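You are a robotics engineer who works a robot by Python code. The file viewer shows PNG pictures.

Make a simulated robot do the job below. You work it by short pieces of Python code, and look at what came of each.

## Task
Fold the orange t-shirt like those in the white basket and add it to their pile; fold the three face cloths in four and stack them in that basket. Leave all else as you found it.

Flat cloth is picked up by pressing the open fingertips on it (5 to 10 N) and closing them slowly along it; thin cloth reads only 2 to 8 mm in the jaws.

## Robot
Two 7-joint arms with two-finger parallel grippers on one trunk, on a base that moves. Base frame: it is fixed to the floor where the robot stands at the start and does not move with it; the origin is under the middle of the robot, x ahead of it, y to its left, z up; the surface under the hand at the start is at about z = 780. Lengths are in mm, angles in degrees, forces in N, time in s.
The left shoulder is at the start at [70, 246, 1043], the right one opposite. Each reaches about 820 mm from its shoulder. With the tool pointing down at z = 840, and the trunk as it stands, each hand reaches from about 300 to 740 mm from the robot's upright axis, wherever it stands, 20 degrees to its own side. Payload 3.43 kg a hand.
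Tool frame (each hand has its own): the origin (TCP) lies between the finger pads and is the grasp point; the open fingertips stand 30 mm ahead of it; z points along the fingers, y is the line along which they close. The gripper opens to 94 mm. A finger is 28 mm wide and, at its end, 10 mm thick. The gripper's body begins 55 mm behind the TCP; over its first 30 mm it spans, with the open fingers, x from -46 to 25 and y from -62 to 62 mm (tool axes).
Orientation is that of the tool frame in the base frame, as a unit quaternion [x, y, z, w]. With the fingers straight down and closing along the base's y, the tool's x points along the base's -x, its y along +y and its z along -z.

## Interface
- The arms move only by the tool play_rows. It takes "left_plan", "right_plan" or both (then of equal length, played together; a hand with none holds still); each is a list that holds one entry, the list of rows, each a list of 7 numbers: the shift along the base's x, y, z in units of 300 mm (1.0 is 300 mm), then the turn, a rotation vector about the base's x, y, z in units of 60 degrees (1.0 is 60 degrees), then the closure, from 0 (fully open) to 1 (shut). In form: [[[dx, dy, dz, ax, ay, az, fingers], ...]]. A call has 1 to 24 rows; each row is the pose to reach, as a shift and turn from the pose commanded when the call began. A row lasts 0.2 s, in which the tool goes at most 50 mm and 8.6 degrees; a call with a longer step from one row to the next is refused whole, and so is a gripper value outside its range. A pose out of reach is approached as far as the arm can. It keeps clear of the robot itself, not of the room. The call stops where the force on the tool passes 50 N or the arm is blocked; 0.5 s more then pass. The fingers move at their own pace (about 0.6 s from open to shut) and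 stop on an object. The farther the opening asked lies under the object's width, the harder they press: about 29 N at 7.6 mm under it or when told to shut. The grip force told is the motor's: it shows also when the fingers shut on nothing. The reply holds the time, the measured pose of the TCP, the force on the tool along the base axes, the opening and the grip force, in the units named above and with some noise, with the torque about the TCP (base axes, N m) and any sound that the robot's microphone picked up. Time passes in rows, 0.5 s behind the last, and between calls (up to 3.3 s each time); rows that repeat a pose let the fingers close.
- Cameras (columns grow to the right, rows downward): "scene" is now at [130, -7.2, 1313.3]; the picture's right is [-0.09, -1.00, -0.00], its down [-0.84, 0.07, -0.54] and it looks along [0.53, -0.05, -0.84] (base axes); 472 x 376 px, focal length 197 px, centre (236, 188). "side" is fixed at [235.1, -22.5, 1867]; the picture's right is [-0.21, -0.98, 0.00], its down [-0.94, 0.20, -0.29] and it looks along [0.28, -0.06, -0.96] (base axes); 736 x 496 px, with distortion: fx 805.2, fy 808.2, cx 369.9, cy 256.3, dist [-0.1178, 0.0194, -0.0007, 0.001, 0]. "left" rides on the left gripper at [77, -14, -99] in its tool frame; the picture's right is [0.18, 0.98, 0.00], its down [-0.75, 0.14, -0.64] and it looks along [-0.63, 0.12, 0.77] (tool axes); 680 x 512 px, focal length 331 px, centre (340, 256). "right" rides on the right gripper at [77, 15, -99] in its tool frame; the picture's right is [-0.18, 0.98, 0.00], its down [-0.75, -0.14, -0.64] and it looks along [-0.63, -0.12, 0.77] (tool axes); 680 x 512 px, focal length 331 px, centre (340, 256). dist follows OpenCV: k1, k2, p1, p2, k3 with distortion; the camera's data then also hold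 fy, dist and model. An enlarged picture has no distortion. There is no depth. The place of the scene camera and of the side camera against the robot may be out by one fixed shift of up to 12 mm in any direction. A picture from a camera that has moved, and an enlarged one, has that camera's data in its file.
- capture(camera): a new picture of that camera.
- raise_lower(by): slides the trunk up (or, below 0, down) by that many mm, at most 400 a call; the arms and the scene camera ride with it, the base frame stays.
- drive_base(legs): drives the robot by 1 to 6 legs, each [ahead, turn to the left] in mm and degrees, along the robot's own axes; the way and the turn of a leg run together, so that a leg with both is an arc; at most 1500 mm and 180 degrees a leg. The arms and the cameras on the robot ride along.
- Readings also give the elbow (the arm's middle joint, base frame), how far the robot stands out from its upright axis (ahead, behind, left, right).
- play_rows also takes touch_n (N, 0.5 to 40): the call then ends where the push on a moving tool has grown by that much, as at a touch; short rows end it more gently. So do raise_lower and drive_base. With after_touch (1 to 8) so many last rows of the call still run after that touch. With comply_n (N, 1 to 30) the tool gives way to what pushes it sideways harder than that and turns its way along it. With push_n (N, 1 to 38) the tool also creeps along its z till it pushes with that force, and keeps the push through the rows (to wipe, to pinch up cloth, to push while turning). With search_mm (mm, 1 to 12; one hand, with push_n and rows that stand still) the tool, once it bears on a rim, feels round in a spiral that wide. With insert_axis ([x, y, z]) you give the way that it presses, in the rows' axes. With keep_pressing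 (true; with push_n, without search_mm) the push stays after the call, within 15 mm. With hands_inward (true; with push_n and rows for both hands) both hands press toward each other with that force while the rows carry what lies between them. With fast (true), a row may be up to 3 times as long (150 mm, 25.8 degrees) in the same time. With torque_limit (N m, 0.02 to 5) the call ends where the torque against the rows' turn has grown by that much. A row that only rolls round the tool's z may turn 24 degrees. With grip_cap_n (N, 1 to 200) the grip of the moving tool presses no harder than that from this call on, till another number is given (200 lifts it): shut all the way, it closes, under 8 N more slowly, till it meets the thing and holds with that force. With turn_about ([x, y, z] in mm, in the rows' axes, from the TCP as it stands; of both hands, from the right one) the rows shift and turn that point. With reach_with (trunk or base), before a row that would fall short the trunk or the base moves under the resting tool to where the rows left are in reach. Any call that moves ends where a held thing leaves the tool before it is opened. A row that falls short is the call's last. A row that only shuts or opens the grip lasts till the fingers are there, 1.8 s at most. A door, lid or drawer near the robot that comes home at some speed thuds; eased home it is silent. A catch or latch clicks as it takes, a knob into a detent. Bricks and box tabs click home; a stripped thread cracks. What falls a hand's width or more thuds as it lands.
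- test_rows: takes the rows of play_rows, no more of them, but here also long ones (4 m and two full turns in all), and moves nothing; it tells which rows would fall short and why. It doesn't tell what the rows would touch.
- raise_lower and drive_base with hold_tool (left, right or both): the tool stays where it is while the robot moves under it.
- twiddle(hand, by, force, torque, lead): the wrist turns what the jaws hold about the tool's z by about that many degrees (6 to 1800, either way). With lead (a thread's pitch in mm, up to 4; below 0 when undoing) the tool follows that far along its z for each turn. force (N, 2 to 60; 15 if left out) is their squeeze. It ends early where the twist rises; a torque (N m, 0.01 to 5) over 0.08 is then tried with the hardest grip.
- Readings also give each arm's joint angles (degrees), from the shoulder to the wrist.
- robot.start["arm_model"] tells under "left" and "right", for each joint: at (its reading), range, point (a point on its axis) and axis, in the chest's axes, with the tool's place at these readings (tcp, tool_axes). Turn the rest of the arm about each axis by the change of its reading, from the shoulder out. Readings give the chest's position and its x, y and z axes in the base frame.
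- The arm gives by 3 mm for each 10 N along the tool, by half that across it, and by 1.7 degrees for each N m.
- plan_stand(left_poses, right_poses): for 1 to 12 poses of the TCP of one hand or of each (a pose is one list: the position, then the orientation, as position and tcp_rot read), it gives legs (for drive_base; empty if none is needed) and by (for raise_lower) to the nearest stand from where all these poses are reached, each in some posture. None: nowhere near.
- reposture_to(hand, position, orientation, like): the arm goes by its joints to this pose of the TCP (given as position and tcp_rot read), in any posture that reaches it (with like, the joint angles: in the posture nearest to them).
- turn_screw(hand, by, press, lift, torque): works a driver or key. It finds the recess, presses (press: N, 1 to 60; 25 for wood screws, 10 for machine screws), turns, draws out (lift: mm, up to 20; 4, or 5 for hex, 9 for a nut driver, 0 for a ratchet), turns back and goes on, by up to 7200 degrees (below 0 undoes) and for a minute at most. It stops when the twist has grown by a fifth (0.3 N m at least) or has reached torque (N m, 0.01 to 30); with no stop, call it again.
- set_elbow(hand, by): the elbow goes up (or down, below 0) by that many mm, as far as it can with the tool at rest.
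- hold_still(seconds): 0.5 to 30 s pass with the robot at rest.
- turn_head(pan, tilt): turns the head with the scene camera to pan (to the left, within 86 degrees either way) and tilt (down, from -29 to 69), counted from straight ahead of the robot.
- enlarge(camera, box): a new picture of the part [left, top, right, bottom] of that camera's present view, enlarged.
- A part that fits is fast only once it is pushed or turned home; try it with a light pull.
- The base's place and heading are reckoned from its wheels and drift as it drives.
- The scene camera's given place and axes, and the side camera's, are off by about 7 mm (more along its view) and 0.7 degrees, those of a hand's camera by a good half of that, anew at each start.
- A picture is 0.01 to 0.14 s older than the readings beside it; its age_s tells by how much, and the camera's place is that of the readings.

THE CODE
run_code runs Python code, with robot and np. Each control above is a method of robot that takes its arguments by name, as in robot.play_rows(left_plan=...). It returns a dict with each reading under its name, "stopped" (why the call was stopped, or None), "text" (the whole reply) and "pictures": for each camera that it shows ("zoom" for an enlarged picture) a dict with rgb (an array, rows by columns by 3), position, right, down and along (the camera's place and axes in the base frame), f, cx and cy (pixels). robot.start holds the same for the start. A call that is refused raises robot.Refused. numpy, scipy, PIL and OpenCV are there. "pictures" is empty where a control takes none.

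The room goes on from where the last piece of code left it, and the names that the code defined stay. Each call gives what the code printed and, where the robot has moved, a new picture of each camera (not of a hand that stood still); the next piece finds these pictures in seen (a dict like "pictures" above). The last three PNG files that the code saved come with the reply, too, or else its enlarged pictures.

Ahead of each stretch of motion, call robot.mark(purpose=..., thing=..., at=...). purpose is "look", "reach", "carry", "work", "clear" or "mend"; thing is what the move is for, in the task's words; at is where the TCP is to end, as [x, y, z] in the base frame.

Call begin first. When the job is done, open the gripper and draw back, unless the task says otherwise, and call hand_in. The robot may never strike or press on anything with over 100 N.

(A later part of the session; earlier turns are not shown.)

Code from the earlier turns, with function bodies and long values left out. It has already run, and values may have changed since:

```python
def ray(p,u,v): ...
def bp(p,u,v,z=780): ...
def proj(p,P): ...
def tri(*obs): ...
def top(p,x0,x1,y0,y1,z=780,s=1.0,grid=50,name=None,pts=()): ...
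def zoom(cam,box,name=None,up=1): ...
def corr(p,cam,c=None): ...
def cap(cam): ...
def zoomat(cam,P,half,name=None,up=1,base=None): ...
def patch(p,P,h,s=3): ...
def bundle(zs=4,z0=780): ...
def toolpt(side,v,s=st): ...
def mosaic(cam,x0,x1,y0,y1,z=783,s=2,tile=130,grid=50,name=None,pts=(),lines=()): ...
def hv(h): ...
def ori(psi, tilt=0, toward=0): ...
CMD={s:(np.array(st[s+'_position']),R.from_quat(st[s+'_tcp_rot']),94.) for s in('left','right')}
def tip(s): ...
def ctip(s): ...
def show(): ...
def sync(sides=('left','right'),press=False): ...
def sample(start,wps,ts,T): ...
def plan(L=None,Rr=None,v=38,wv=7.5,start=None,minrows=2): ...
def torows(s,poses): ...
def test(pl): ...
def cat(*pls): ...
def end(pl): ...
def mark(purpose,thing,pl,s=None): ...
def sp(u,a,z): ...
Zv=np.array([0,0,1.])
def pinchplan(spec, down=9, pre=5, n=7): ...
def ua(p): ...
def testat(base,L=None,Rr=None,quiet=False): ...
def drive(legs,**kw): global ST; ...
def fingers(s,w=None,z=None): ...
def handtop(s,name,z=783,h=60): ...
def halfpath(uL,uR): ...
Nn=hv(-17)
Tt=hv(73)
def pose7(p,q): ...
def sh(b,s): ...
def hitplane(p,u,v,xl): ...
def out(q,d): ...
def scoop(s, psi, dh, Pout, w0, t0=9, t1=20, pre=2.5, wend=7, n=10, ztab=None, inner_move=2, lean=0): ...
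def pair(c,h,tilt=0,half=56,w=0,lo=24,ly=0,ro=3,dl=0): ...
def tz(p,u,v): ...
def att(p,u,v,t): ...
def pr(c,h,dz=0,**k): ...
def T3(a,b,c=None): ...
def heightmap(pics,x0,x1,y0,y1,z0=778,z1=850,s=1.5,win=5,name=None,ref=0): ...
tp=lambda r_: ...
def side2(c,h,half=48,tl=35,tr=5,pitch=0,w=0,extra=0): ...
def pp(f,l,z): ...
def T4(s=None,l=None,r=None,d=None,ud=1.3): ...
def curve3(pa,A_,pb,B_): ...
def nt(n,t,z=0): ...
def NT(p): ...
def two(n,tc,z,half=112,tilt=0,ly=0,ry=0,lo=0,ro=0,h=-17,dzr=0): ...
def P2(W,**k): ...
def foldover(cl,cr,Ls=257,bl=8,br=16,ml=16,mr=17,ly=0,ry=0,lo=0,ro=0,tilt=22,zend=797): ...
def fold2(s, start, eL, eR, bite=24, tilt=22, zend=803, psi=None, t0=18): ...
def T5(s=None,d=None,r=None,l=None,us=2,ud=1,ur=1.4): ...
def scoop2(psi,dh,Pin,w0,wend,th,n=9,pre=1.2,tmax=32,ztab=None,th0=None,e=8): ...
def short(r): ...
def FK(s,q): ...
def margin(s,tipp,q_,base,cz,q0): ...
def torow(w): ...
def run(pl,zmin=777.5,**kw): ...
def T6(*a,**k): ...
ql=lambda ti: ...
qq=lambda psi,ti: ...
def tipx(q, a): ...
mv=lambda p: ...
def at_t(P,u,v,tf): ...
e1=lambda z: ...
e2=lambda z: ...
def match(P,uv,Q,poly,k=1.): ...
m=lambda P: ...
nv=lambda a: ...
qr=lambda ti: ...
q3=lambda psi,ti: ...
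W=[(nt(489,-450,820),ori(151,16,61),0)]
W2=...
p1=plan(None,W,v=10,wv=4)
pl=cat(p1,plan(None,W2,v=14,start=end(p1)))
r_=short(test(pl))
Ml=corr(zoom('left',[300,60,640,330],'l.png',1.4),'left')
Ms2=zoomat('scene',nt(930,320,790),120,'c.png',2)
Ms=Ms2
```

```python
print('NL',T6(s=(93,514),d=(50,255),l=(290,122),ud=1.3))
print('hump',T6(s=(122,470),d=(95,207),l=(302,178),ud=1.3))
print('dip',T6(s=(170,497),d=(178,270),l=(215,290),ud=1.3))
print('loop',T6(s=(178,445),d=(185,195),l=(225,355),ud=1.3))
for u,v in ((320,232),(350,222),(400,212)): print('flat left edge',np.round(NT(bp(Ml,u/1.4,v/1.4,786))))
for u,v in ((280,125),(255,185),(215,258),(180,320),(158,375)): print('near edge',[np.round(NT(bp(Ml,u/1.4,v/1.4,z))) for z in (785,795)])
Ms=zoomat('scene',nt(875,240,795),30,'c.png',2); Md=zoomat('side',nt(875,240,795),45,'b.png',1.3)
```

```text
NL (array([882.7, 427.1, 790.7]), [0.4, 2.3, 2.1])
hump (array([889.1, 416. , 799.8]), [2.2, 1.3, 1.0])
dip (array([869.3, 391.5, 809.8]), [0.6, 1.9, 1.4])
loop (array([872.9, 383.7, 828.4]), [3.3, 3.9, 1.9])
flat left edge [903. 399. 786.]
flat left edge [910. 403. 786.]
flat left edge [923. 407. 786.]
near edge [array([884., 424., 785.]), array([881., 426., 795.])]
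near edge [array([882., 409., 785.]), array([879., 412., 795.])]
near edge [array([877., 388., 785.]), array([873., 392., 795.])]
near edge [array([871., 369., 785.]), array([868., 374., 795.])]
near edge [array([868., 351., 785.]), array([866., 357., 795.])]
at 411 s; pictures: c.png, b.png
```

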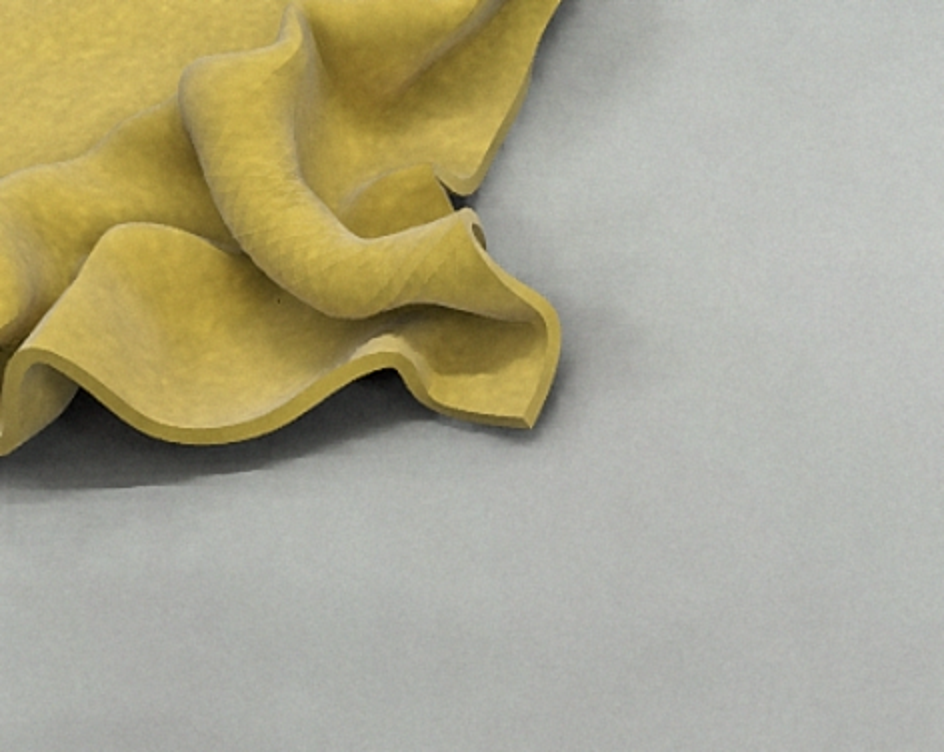

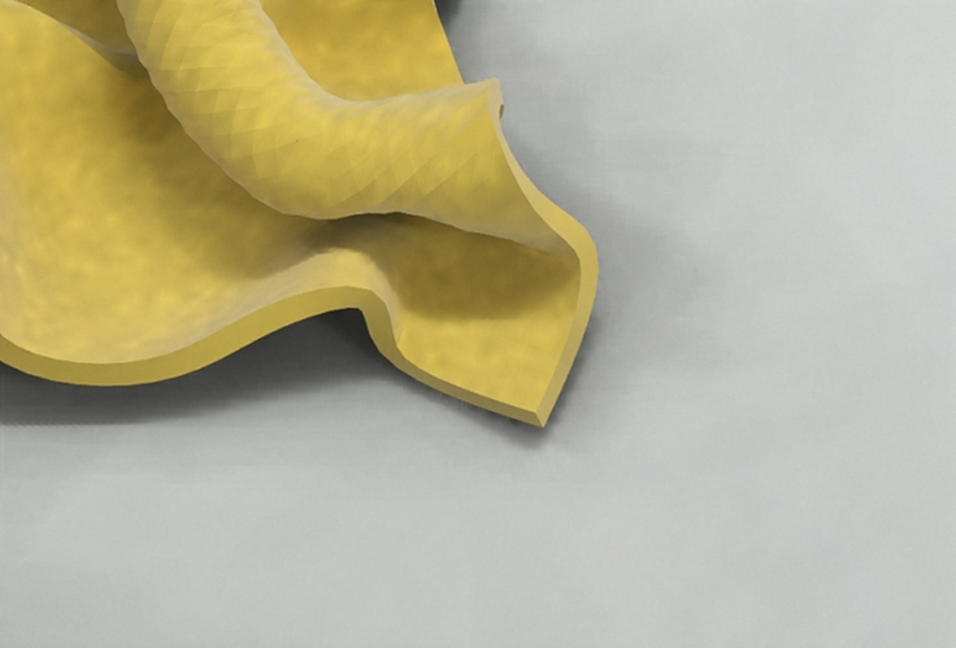

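```python
print('corner',T6(s=(530,428),d=(542,427),ud=1.3),'edge',T6(s=(425,405),d=(397,360),ud=1.3),'bump',T6(s=(390,352),d=(355,288),ud=1.3))
print('right edge',T6(s=(556,325),d=(592,245),ud=1.3),'ridge',T6(s=(470,212),d=(495,80),ud=1.3))
import io,contextlib
def sub(pl,n=24):
    o={}
    for s in pl:
        idx=np.unique(np.linspace(0,len(pl[s])-1,min(n,len(pl[s]))).round().astype(int)); o[s]=[pl[s][i] for i in idx]
    return o
for psi,tl,ln in ((70,6,0),(70,10,10),(70,15,0),(70,15,10),(70,20,10),(80,10,0),(85,15,0),(70,10,20)):
    q=out(ori(psi,tl,psi-90),ln)
    W=[(nt(560,-330,940),ori(140,12,50),30),(nt(760,0,930),ori(95,12,5),30),(nt(850,215,850),q,36),(nt(868,232,784),q,36)]
    pl=sub(plan(None,W))
    print(psi,tl,ln,np.round(NT(q.apply([0,0,1])),2),short(test(pl)))
```

```text
corner (array([866.2, 229.1, 781.4]), [1.0, 1.0]) edge (array([875.5, 255.6, 783.1]), [0.5, 0.5]) bump (array([881. , 261.1, 797.2]), [1.3, 1.3])
right edge (array([903.1, 225.5, 779.6]), [0.3, 0.3]) ridge (array([914.6, 239.8, 810.9]), [1.0, 1.0])
24 rows: right hand would fall short: row 21, 22, 23, 24 (row 21: joint 2 at its end (1 is at the shoulder); short by 37.0 mm and 5.0 degrees; no clear posture reaches the last pose from here; it does with the base 200.0 mm ahead and 0.0 to the left; with reach_with the robot looks for a place from which the rows are in reach)
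70 6 0 [ 0.1 -0.  -1. ] right hand would fall short: row 21, 22, 23, 24 (row 21: joint 2 at its end (1 is at the shoulder); short by 37.0 mm and 5.0 degrees; no clear posture reaches the last po
24 rows: right hand would fall short: row 22, 23, 24 (row 22: joint 2 at its end (1 is at the shoulder); short by 17.0 mm and 0.0 degrees; no clear posture reaches the last pose from here; it does with the base 100.0 mm ahead and 0.0 to the left; it does with the tool turned by [13.0, -27.0, 0.0] degrees about the base axes; with reach_with the robot looks for a place from which the rows are in reach)
70 10 10 [ 0.2  0.2 -1. ] right hand would fall short: row 22, 23, 24 (row 22: joint 2 at its end (1 is at the shoulder); short by 17.0 mm and 0.0 degrees; no clear posture reaches the last pose f
24 rows: right hand would fall short: row 21, 22, 23, 24 (row 21: joint 2 at its end (1 is at the shoulder); short by 13.0 mm and 2.0 degrees; no clear posture reaches the last pose from here; it does with the base 200.0 mm ahead and 0.0 to the left; it does with the tool turned by [12.0, -27.0, 5.0] degrees about the base axes; with reach_with the robot looks for a place from which the rows are in reach)
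70 15 0 [ 0.3 -0.  -1. ] right hand would fall short: row 21, 22, 23, 24 (row 21: joint 2 at its end (1 is at the shoulder); short by 13.0 mm and 2.0 degrees; no clear posture reaches the last po
24 rows: right hand would fall short: row 23, 24 (row 23: joint 2 at its end (1 is at the shoulder); short by 15.0 mm and 0.0 degrees; no clear posture reaches the last pose from here; it does with the base 100.0 mm ahead and 0.0 to the left; it does with the tool turned by [-9.0, -28.0, -5.0] degrees about the base axes; with reach_with the robot looks for a place from which the rows are in reach)
70 15 10 [ 0.3  0.2 -1. ] right hand would fall short: row 23, 24 (row 23: joint 2 at its end (1 is at the shoulder); short by 15.0 mm and 0.0 degrees; no clear posture reaches the last pose from 
24 rows: every row is in reach
70 20 10 [ 0.3  0.2 -0.9] ok
24 rows: right hand would fall short: row 21, 22, 23, 24 (row 21: joint 2 at its end (1 is at the shoulder); short by 21.0 mm and 2.0 degrees; no clear posture reaches the last pose from here; it does with the base 200.0 mm ahead and 0.0 to the left; it does with the tool turned by [17.0, -24.0, 3.0] degrees about the base axes; with reach_with the robot looks for a place from which the rows are in reach)
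80 10 0 [ 0.2  0.  -1. ] right hand would fall short: row 21, 22, 23, 24 (row 21: joint 2 at its end (1 is at the shoulder); short by 21.0 mm and 2.0 degrees; no clear posture reaches the last po
24 rows: right hand would fall short: row 22, 23, 24 (row 22: joint 2 at its end (1 is at the shoulder); short by 35.0 mm and 0.0 degrees; no clear posture reaches the last pose from here; it does with the base 100.0 mm ahead and 0.0 to the left; it does with the tool turned by [-2.0, -30.0, 0.0] degrees about the base axes; with reach_with the robot looks for a place from which the rows are in reach)
85 15 0 [ 0.3  0.1 -1. ] right hand would fall short: row 22, 23, 24 (row 22: joint 2 at its end (1 is at the shoulder); short by 35.0 mm and 0.0 degrees; no clear posture reaches the last pose f
24 rows: every row is in reach
70 10 20 [ 0.2  0.3 -0.9] ok
at 411 s; pictures: scene, side
```

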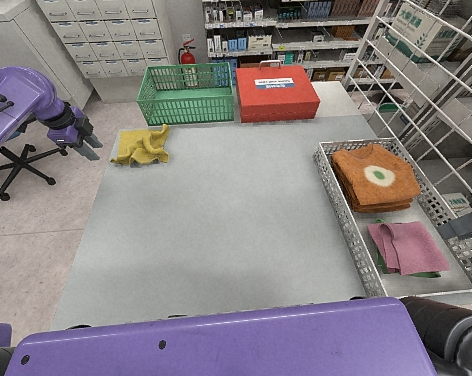

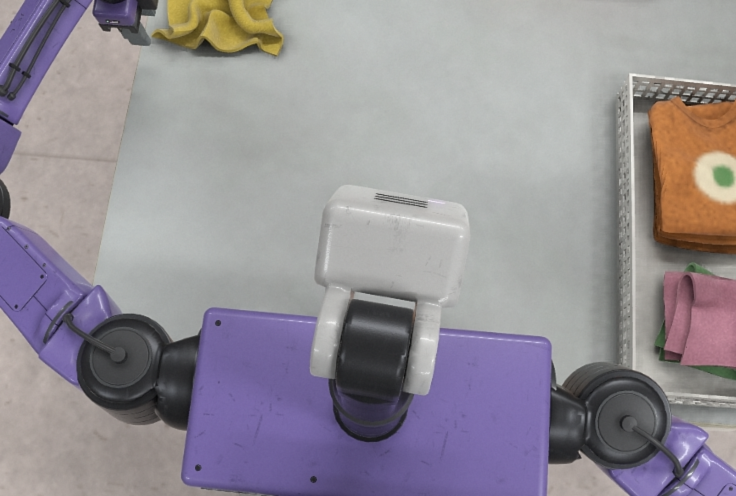

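```python
def quiet(pl):
    with contextlib.redirect_stdout(io.StringIO()): r=short(test(sub(pl)))
    return r
Wp=[(nt(524,-400,876),ori(160,8,70),20),(nt(531,-392,848),ori(160,5,70),20),(nt(541,-391,816),ori(160,4,70),20)]
pp=plan(None,Wp,v=22); print(len(pp['right']),quiet(pp))
def cornerpose(C,psi,tl,ln,w):
    # C: contact point of the far finger's outer (right) corner
    q=out(ori(psi,tl,psi-90),ln)
    off=q.apply([12.5,-(w/2+4),0])
    return (C-off,q,w)
q=out(ori(58,0,0),28); print(np.round(NT(q.apply([1,0,0])),2),np.round(NT(q.apply([0,1,0])),2))
for psi,tl,ln in ((58,0,28),(58,0,32),(50,0,28),(50,0,32),(58,3,32),(56,0,36)):
    w=cornerpose(nt(889,232,783),psi,tl,ln,36)
    W=[(nt(545,-385,875),ori(158,8,68),24),(nt(620,-270,925),ori(135,12,45),30),(nt(760,20,900),out(ori(85,6,-5),15),36),(w[0]+45*Zv-25*Tt-15*Nn,w[1],36),w]
    pl=cat(pp,plan(None,W,start=end(pp)))
    print(psi,tl,ln,np.round(NT(w[0])),len(pl['right']),quiet(pl))
for tl in (0,4,8):
    pl=plan([(nt(882,419,835),ori(-114,tl,-24),26),(nt(884.5,418,784),ori(-114,tl,-24),26)]); print(tl,quiet(pl))
```

```text
8 ok
[-0.2 -0.9 -0.5] [-1.   0.3 -0. ]
58 0 28 [871. 248. 789.] 32 ok
58 0 32 [870. 248. 790.] 32 ok
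50 0 28 [873. 251. 789.] 32 ok
50 0 32 [873. 250. 790.] 32 ok
58 3 32 [870. 248. 788.] 32 ok
56 0 36 [871. 248. 790.] 32 ok
0 ok
4 ok
8 ok
at 411 s; pictures: scene, side
```

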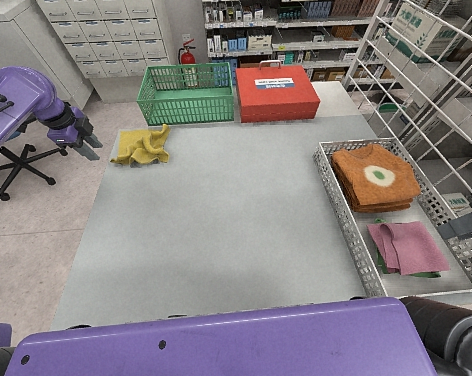

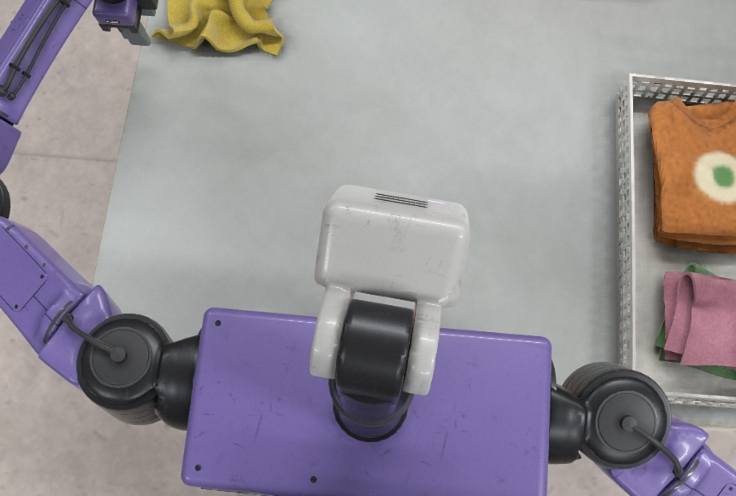

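```python
for ln in (20,23,26):
    w=cornerpose(nt(889,232,783),58,0,ln,36)
    W=[(nt(545,-385,875),ori(158,8,68),24),(nt(620,-270,925),ori(135,12,45),30),(nt(760,20,900),out(ori(85,6,-5),15),36),(w[0]+45*Zv-25*Tt-15*Nn,w[1],36),w]
    print(ln,quiet(cat(pp,plan(None,W,start=end(pp))))[:130])
mark('work','pink face cloth',pp); run(pp)
w=cornerpose(nt(889,232,783),58,0,27,36)
W=[(nt(545,-385,875),ori(158,8,68),24),(nt(620,-270,925),ori(135,12,45),30),(nt(760,20,900),out(ori(85,6,-5),15),36),(w[0]+34*Zv-16*Tt-12*Nn,w[1],36)]
pr=plan(None,W,v=42)
pL=plan([(nt(872,416,858),ori(-112,5,-22),28),(nt(883,419,826),ori(-114,3,-24),26)],v=14)
N=len(pr['right']); pl={'left':[CMD['left']]*(N-len(pL['left']))+pL['left'],'right':pr['right']}
r_=quiet(pl); print(N,r_)
if r_=='ok':
    mark('reach','yellow face cloth',pl,'right'); run(pl)
    Ms=zoomat('scene',nt(490,-417,810),120,'c.png',2)
    Ml=corr(zoom('left',[230,80,470,300],'l.png',1.4),'left'); Mr=corr(zoom('right',[190,80,470,320],'a.png',1.4),'right')
```

```text
20 right hand would fall short: row 23, 24 (row 23: joint 2 at its end (1 is at the shoulder); short by 25.0 mm and 1.0 degrees; no c
23 right hand would fall short: row 23, 24 (row 23: joint 2 at its end (1 is at the shoulder); short by 11.0 mm and 1.0 degrees; no c
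26 right hand would fall short: row 24 (row 24: joint 2 at its end (1 is at the shoulder); short by 13.0 mm and 0.0 degrees; no clear
t 413.1 stopped None base [264.5, -40.6, -17.5] chest z 1044.1
  left tip [925.9 141.4 879.9] F [0.4, 0.3, 0.3] w 34.7 g 0.1 q [84.7, 60.6, 105.7, 86.6, -58.8, -114.9, -27.0]
  right tip [ 402.3 -531.7  819.1] F [-1.0, 1.1, 1.4] w 20.0 g 0.1 q [112.8, 121.3, 71.9, 136.6, -50.5, -123.0, -117.9]
   ["right joints allow a turn about the tool's z of: [310.0, -80.0]", 'stops so far: 2, the hardest at 63 N']
21 ok
t 418.5 stopped None base [264.5, -40.6, -17.5] chest z 1043.8
  left tip [967.  143.6 826. ] F [0.7, 0.0, -0.1] w 27.8 g 0.2 q [81.1, 50.0, 105.0, 67.3, -61.9, -113.4, -43.4]
  right tip [889.4 -29.1 824.3] F [-0.3, 0.1, 0.0] w 36.0 g 0.1 q [90.8, -13.4, 81.9, 40.0, -51.7, -70.8, -7.0]
   ["left joints allow a turn about the tool's z of: [130.0, -220.0]", "right joints allow a turn about the tool's z of: [190.0, -170.0]", 'stops so far: 2, the hardest at 63 N']
at 418 s; pictures: scene, right, left, side, c.png, l.png, a.png
```

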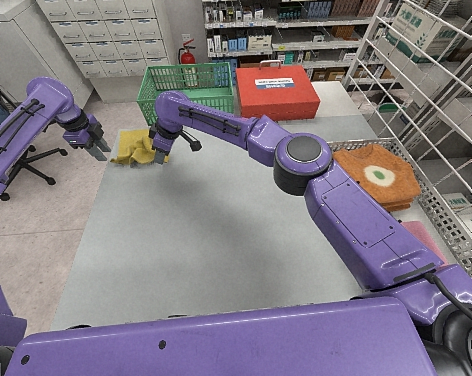

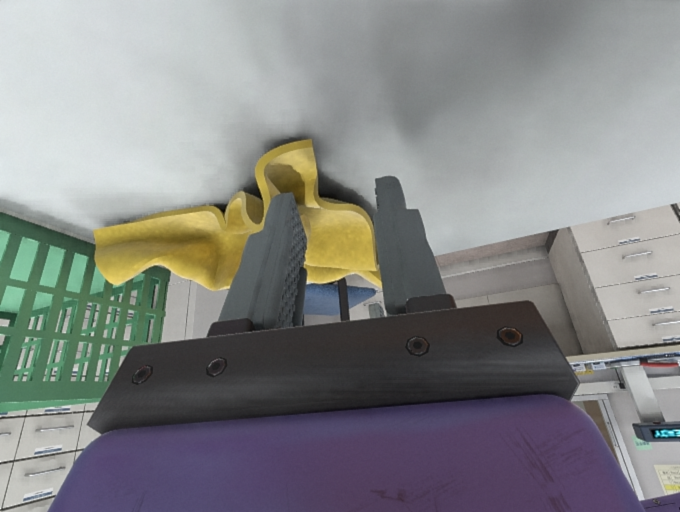

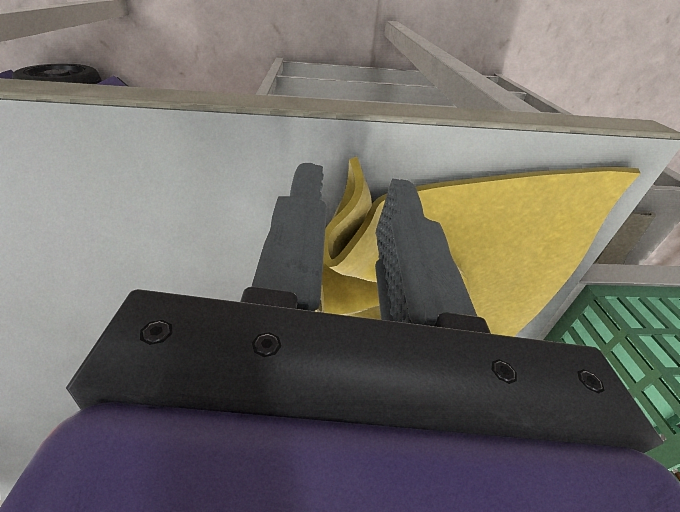

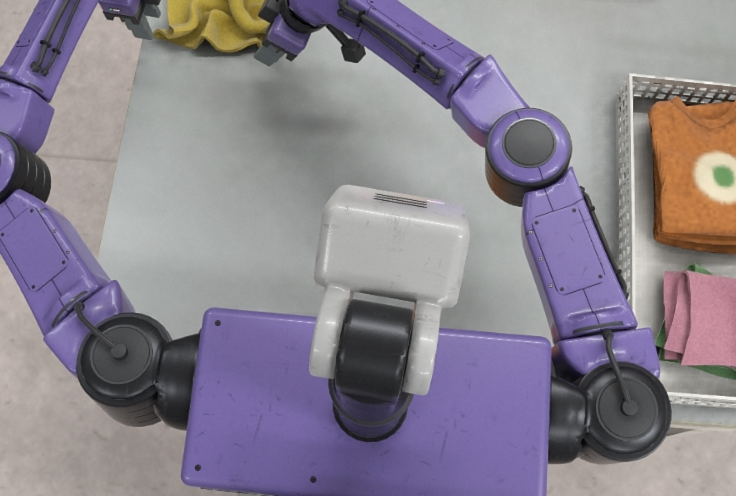

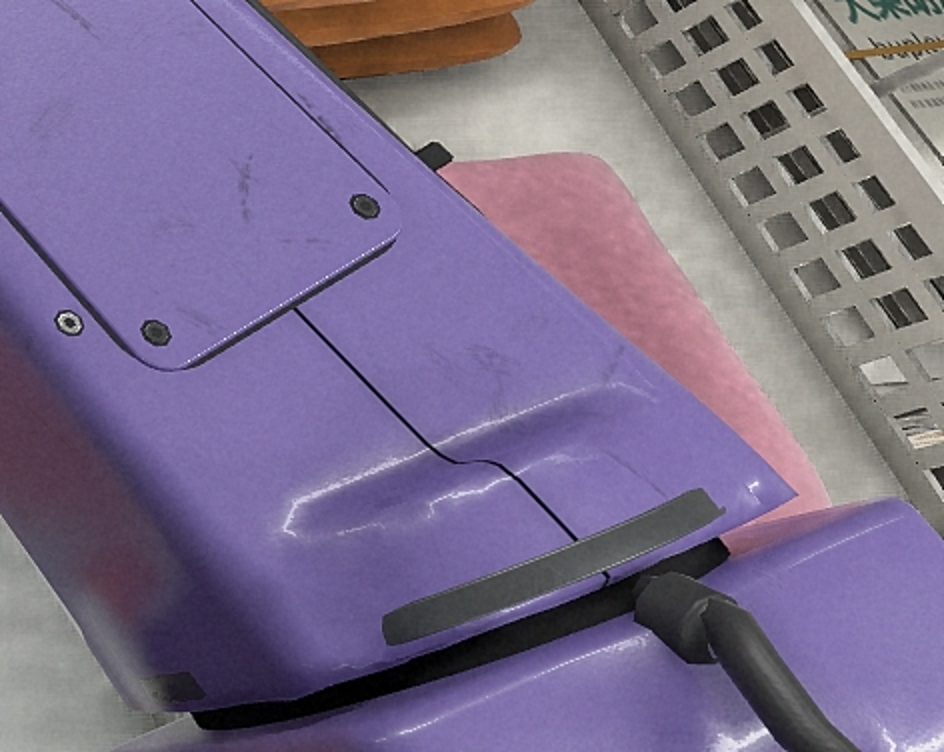

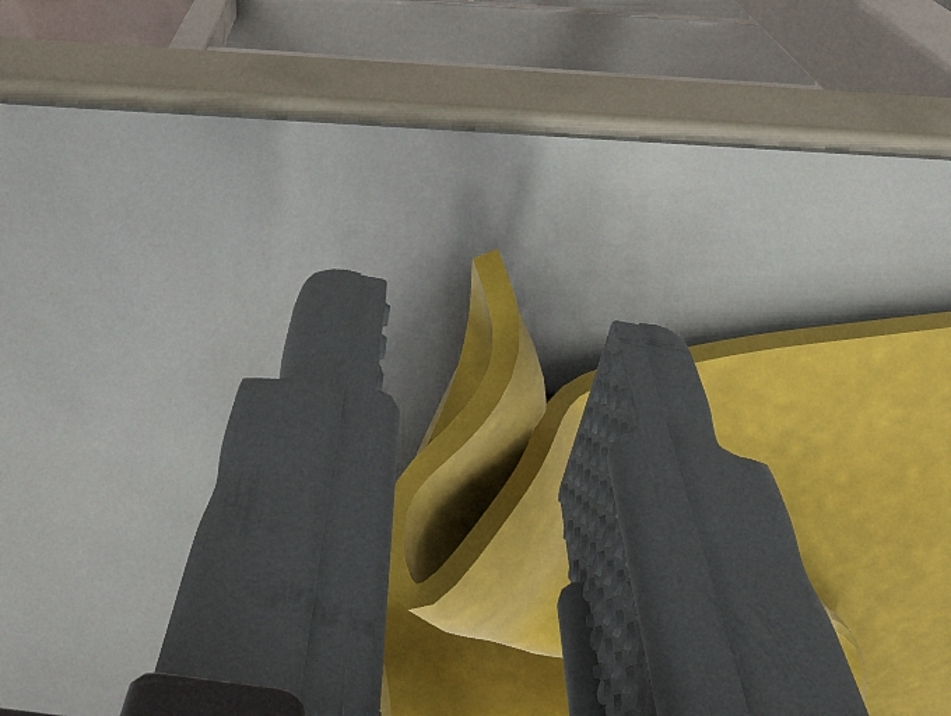

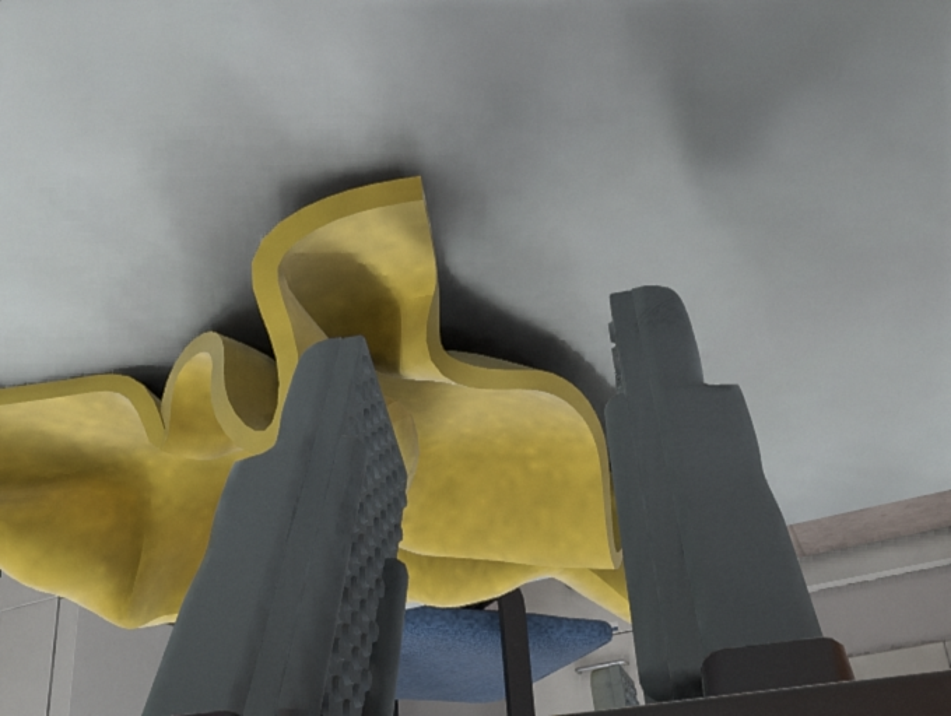

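```python
print('corner',T6(d=(542,427),r=(421,177),ud=1.3),'top',T6(d=(535,412),r=(423,200),ud=1.3),'edge',T6(d=(400,352),r=(432,300),ud=1.3),'bump',T6(d=(355,288),r=(440,375),ud=1.3),'wall',T6(d=(597,255),r=(262,240),ud=1.3),'ridge',T6(d=(495,80),r=(255,455),ud=1.3))
print([np.round(NT(bp(Ml,486/1.4,255/1.4,z)),1) for z in (787,791,795)], np.round(NT(bp(Ml,590/1.4,392/1.4,786)),1), np.round(NT(bp(Ml,700/1.4,362/1.4,786)),1))
print(NT(tip('right')),NT(ctip('right')),NT(tip('left')),NT(ctip('left')))
for ln in (28,29,30):
    w=cornerpose(nt(887,232,782),58,0,ln,36); print(ln,quiet(plan(None,[w],v=10)))
zoomat('side',nt(490,-417,810),100,'b.png',1.3)
```

```text
corner (array([868.9, 230.7, 776.9]), [0.7, 0.7]) top (array([869.2, 231.5, 781.3]), [0.7, 0.7]) edge (array([879.4, 256. , 782.5]), [1.9, 1.9]) bump (array([882.2, 262.3, 796.2]), [1.3, 1.3]) wall (array([898.2, 223.8, 784.3]), [0.1, 0.1]) ridge (array([910.4, 239.3, 817. ]), [0.5, 0.5])
[array([884.7, 424.1, 787. ]), array([884.2, 425.8, 791. ]), array([883.8, 427.6, 795. ])] [905.5 399.  786. ] [924.  405.7 786. ]
[859.1 232.2 824.3] [858.6 232.5 822.7] [882.8 420.  826. ] [883. 419. 826.]
28 ok
29 ok
30 ok
at 418 s; pictures: scene, side, b.png
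```

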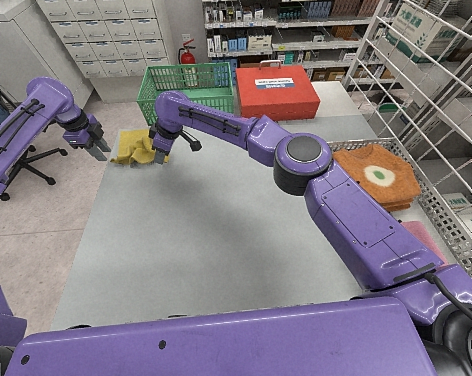

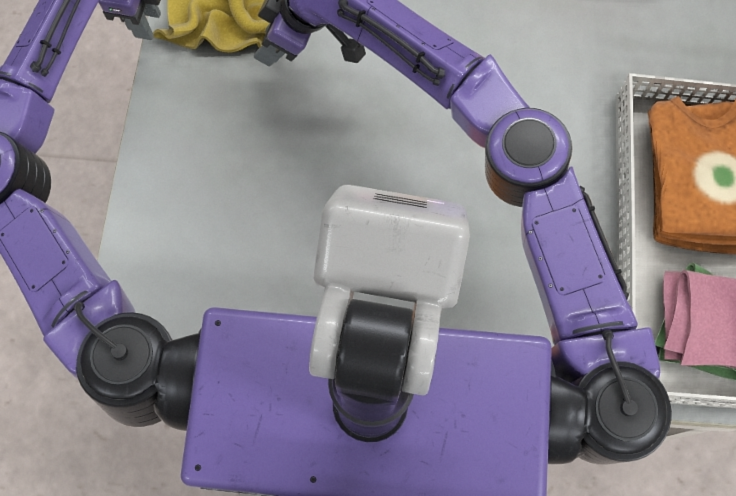

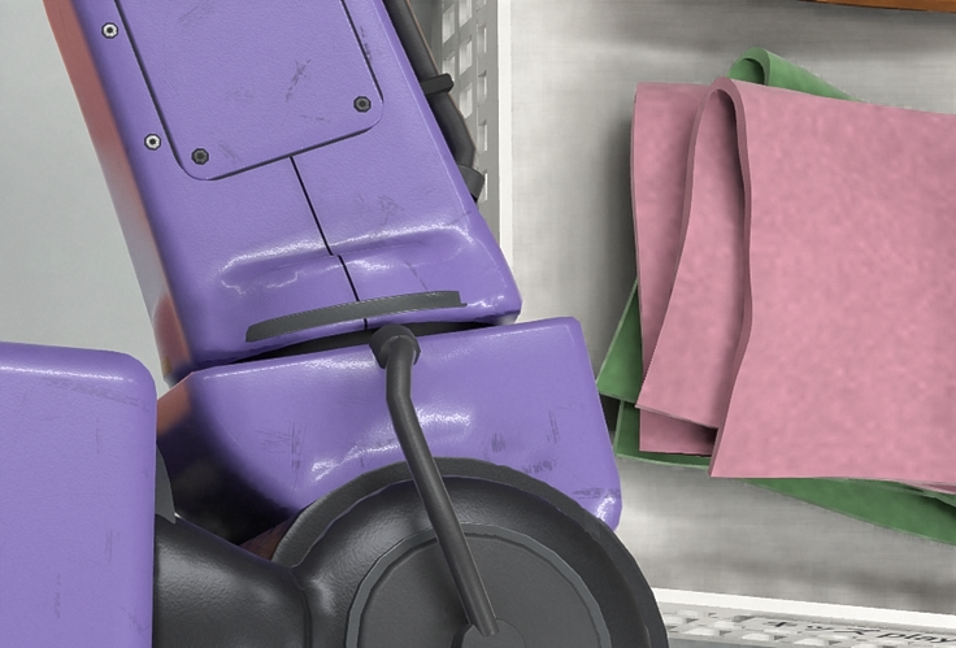

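```python
w=cornerpose(nt(893,231,782),58,0,30,36)
pr=plan(None,[(w[0]+12*Zv-9*Tt-9*Nn,w[1],36),w],v=9)
pL=plan([(nt(885,418,784),ori(-114,2,-24),26)],v=12); pL={'left':pL['left']+[(pL['left'][-1][0],pL['left'][-1][1],x) for x in (14.,0.,0.)]}
print(len(pr['right']),len(pL['left']),quiet(pr))
for Ce,ln in (((812,205),0),((800,205),0),((790,210),0),((805,200),0)):
    C0=nt(893,231,782);C1=nt(*Ce,782)
    W=[cornerpose(C0+(C1-C0)*f,58+2*f,0,30+(ln-30)*f**1.3,36) for f in (.25,.5,.75,1)]
    pd=plan(None,W,v=12,wv=5,start=end(pr)); print(Ce,len(pd['right']),np.round(NT(W[-1][0])),quiet(cat(pr,pd)))
```

```text
7 9 ok
(812, 205) 9 [793. 222. 782.] right hand would fall short: row 13, 14, 15, 16 (row 13: joint 2 at its end (1 is at the shoulder); short by 5.0 mm and 2.0 degrees; no clear posture reaches the last pos
(800, 205) 10 [781. 222. 782.] right hand would fall short: row 15, 16, 17 (row 15: the arm would meet the robot's body; short by 7.0 mm and 3.0 degrees; no clear posture reaches the last pose from her
(790, 210) 11 [771. 227. 782.] right hand would fall short: row 16, 17, 18 (row 16: joint 2 at its end (1 is at the shoulder); short by 5.0 mm and 2.0 degrees; no clear posture reaches the last pose fr
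(805, 200) 10 [786. 217. 782.] right hand would fall short: row 15, 16, 17 (row 15: the arm would meet the robot's body; short by 6.0 mm and 3.0 degrees; no clear posture reaches the last pose from her
at 418 s; pictures: scene, side
```

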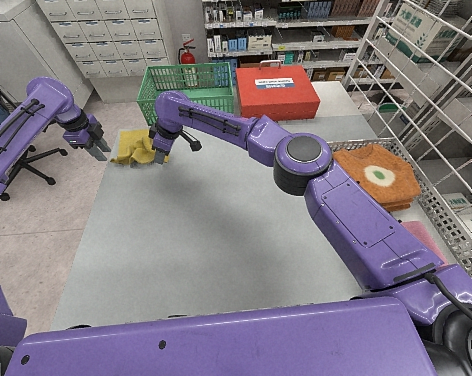

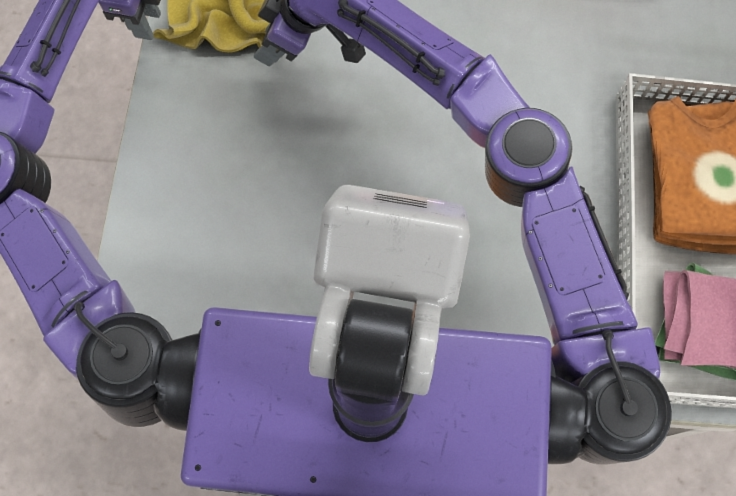

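```python
for Ce,ln in (((830,170),0),((830,150),0),((815,160),0),((840,135),0),((820,140),0)):
    C0=nt(893,231,782);C1=nt(*Ce,782)
    W=[cornerpose(C0+(C1-C0)*f,58+2*f,0,30+(ln-30)*f**1.3,36) for f in (.25,.5,.75,1)]
    pd=plan(None,W,v=12,wv=5,start=end(pr)); print(Ce,len(pd['right']),np.round(NT(W[-1][0])),quiet(cat(pr,pd)))
```

```text
(830, 170) 9 [811. 187. 782.] ok
(830, 150) 10 [811. 167. 782.] ok
(815, 160) 10 [796. 177. 782.] ok
(840, 135) 10 [821. 152. 782.] ok
(820, 140) 11 [801. 157. 782.] ok
at 418 s; pictures: scene, side
```

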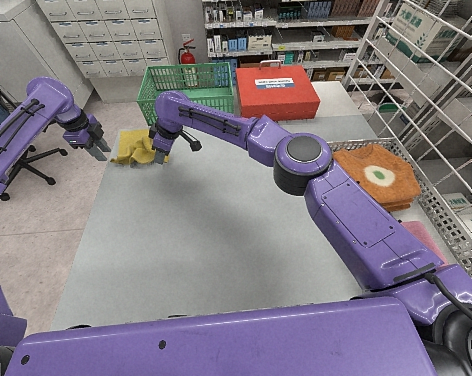

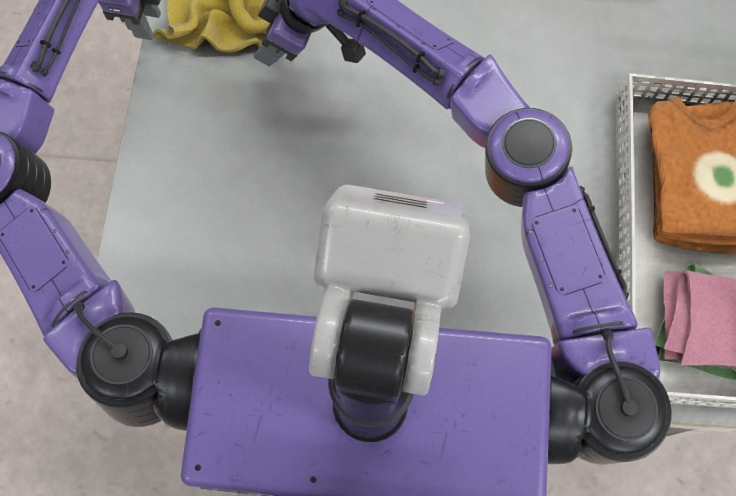

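```python
pr=plan(None,[(w[0]+12*Zv-9*Tt-9*Nn,w[1],36),w],v=9,minrows=9)
pl={'left':pL['left'],'right':pr['right']}; r_=quiet(pl); print(r_,len(pr['right']))
if r_=='ok':
    mark('reach','yellow face cloth',pl,'left'); run(pl)
    Ml=corr(zoom('left',[230,80,470,300],'l.png',1.4),'left'); Mr=corr(zoom('right',[190,80,470,320],'a.png',1.4),'right'); Ms=zoomat('scene',nt(900,320,790),110,'c.png',2)
```

```text
ok 9
t 420.8 stopped None base [264.5, -40.6, -17.5] chest z 1043.8
  left tip [968.8 141.8 785.8] F [2.9, -0.8, 3.7] w 2.6 g 29.3 q [78.2, 48.9, 103.1, 65.3, -65.2, -107.1, -47.0]
  right tip [908.6 -20.1 790.6] F [-1.8, 0.2, 1.6] w 36.0 g 0.1 q [84.7, -22.1, 83.0, 22.8, -50.7, -68.1, -18.0]
   ["left joints allow a turn about the tool's z of: [130.0, -220.0]", "right joints allow a turn about the tool's z of: [190.0, -150.0]", 'stops so far: 2, the hardest at 63 N']
at 421 s; pictures: scene, right, left, side, l.png, a.png, c.png
```

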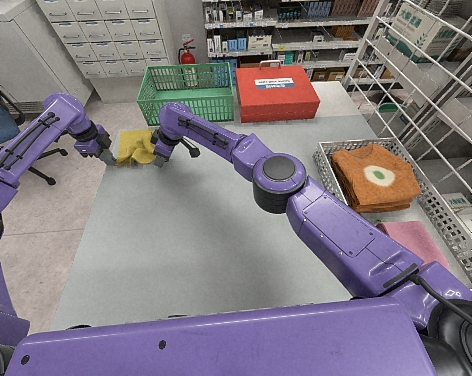

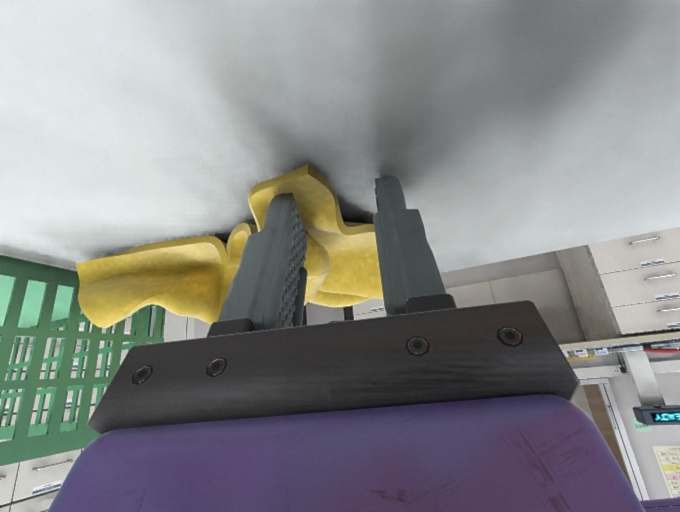

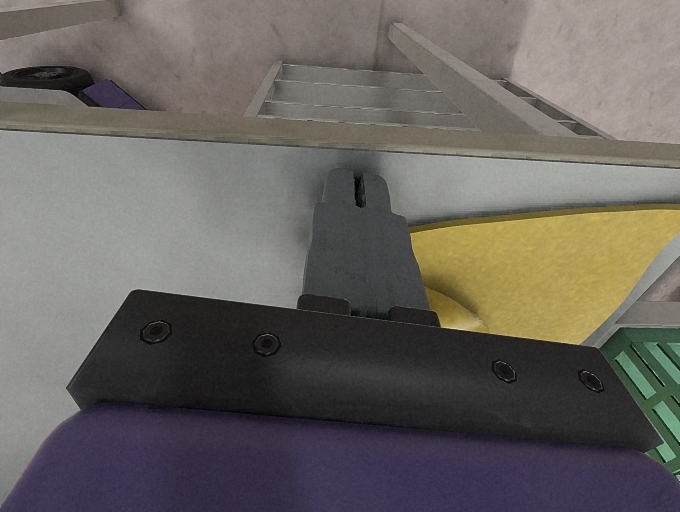

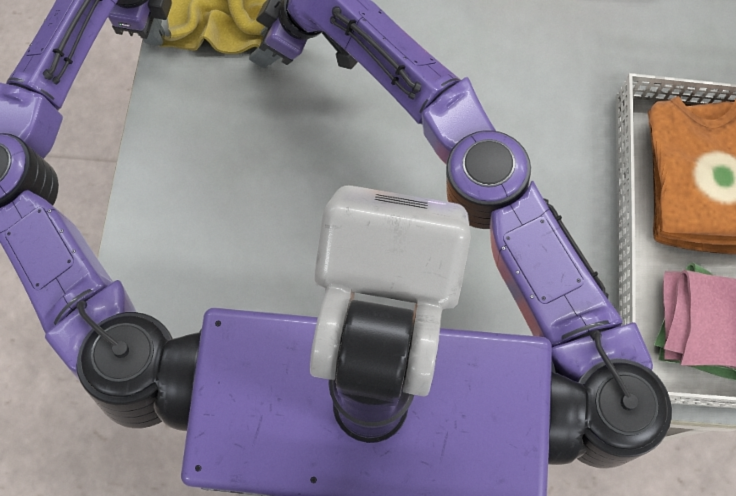

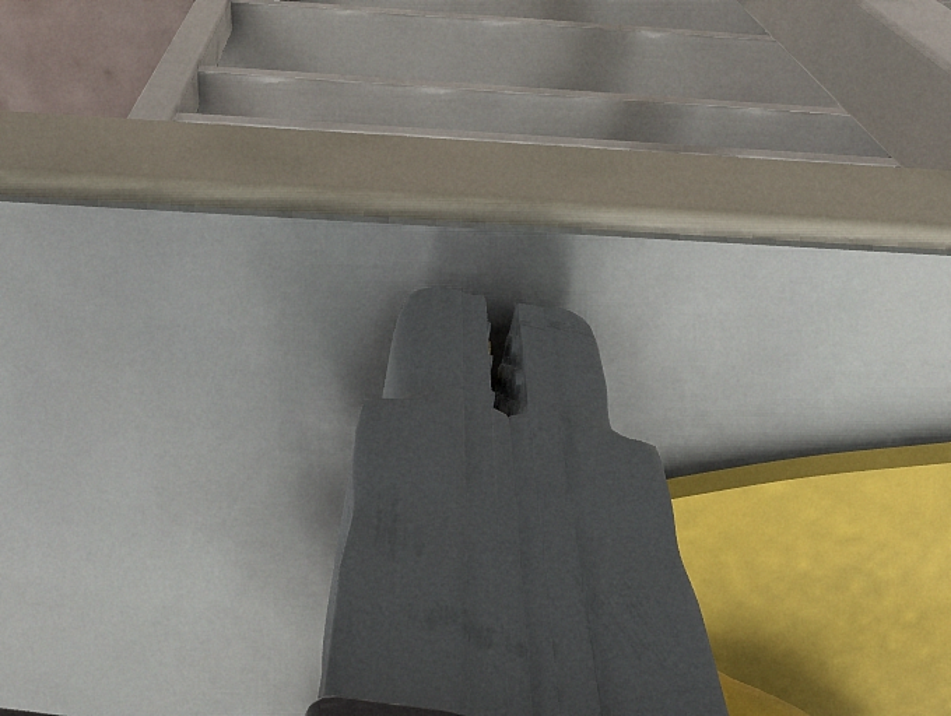

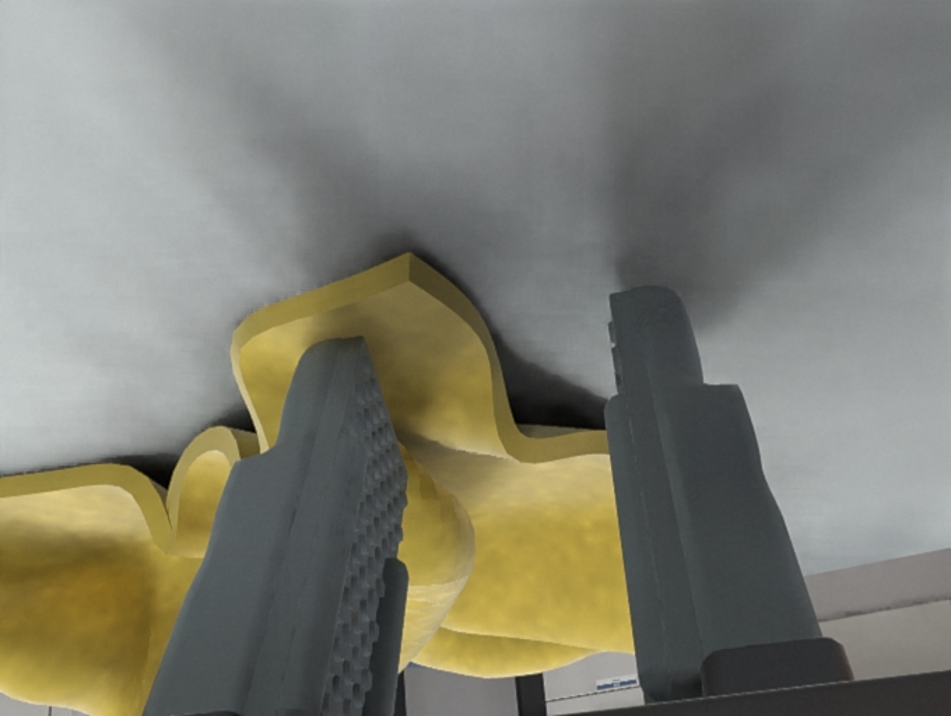

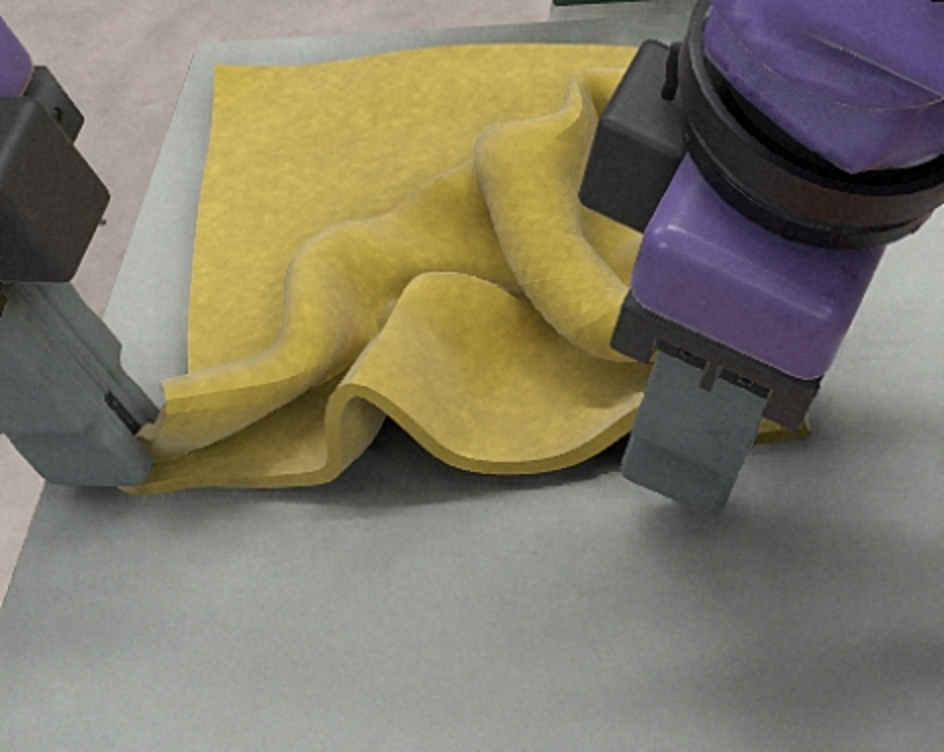

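```python
for nm,u,v,z in (('corner b',410,255,779.5),('corner t',408,281,784),('edge b',480,312,779.5),('edge t',470,330,784),('wall b',238,326,781)):
    print(nm,np.round(NT(bp(Mr,u/1.4,v/1.4,z)),1))
print(T6(s=(811,432),r=(410,255)))
q=CMD['right'][1]; t_=tip('right')
for nm,o in (('far in R',[14,-18,0]),('far in L',[-14,-18,0]),('far out R',[14,-28,0]),('near in R',[14,18,0]),('near in L',[-14,18,0])):
    P=t_+q.apply(o); print(nm,np.round(NT(P),1),np.round(proj(Mr,P)*1.4))
```

```text
corner b [876.2 221.9 779.5]
corner t [876.5 221.3 784. ]
edge b [874.1 240.2 779.5]
edge t [874.8 237.3 784. ]
wall b [905.5 221.8 781. ]
(array([876.5, 222.9, 778.5]), [0.2, 0.2])
far in R [889.  230.  783.6] [363. 334.]
far in L [895.3 253.4 797.6] [409. 480.]
far out R [898.6 227.4 783.6] [299. 345.]
near in R [854.2 239.3 783.6] [603. 293.]
near in L [860.5 262.8 797.6] [624. 447.]
at 421 s; pictures: none, as the robot has not moved
```

```python
C0=nt(893,231,780.3);C1=nt(828,158,780.5)
W=[cornerpose(C0+(C1-C0)*f,58+8*f,0,30-30*f**1.3,36) for f in (.25,.5,.75,1)]
p0={'right':[torow(cornerpose(C0,58,0,30,36))],'left':[torow((nt(885,418,787),ori(-114,2,-24),0.))]}
WL=[(nt(885-55*f,418-36*f**1.5,787+9*f),ori(-114+6*f,2,-24),0) for f in (.25,.5,.75,1)]
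pl=cat(p0,plan(WL,W,v=13,wv=5,start=end(p0))); r_=quiet(pl); print(r_,len(pl['left']))
if r_=='ok':
    mark('work','yellow face cloth',pl,'right'); run(pl)
    Mr=corr(zoom('right',[190,80,470,320],'a.png',1.4),'right'); Ms=zoomat('scene',nt(860,280,790),130,'c.png',2)
```

```text
ok 10
t 423.5 stopped None base [264.5, -40.6, -17.5] chest z 1045.0
  left tip [904.9 123.9 796.1] F [1.0, -0.5, -0.1] w 2.6 g 28.4 q [77.8, 58.0, 101.9, 86.0, -62.0, -108.7, -28.6]
  right tip [824.6 -70.1 783.7] F [3.8, 2.1, 4.2] w 36.5 g 0.8 q [91.5, -19.2, 75.3, 37.9, -47.1, -97.4, 1.7]
   ["left joints allow a turn about the tool's z of: [150.0, -210.0]", "right joints allow a turn about the tool's z of: [160.0, -180.0]", 'stops so far: 2, the hardest at 63 N']
at 423 s; pictures: scene, right, left, side, a.png, c.png
```

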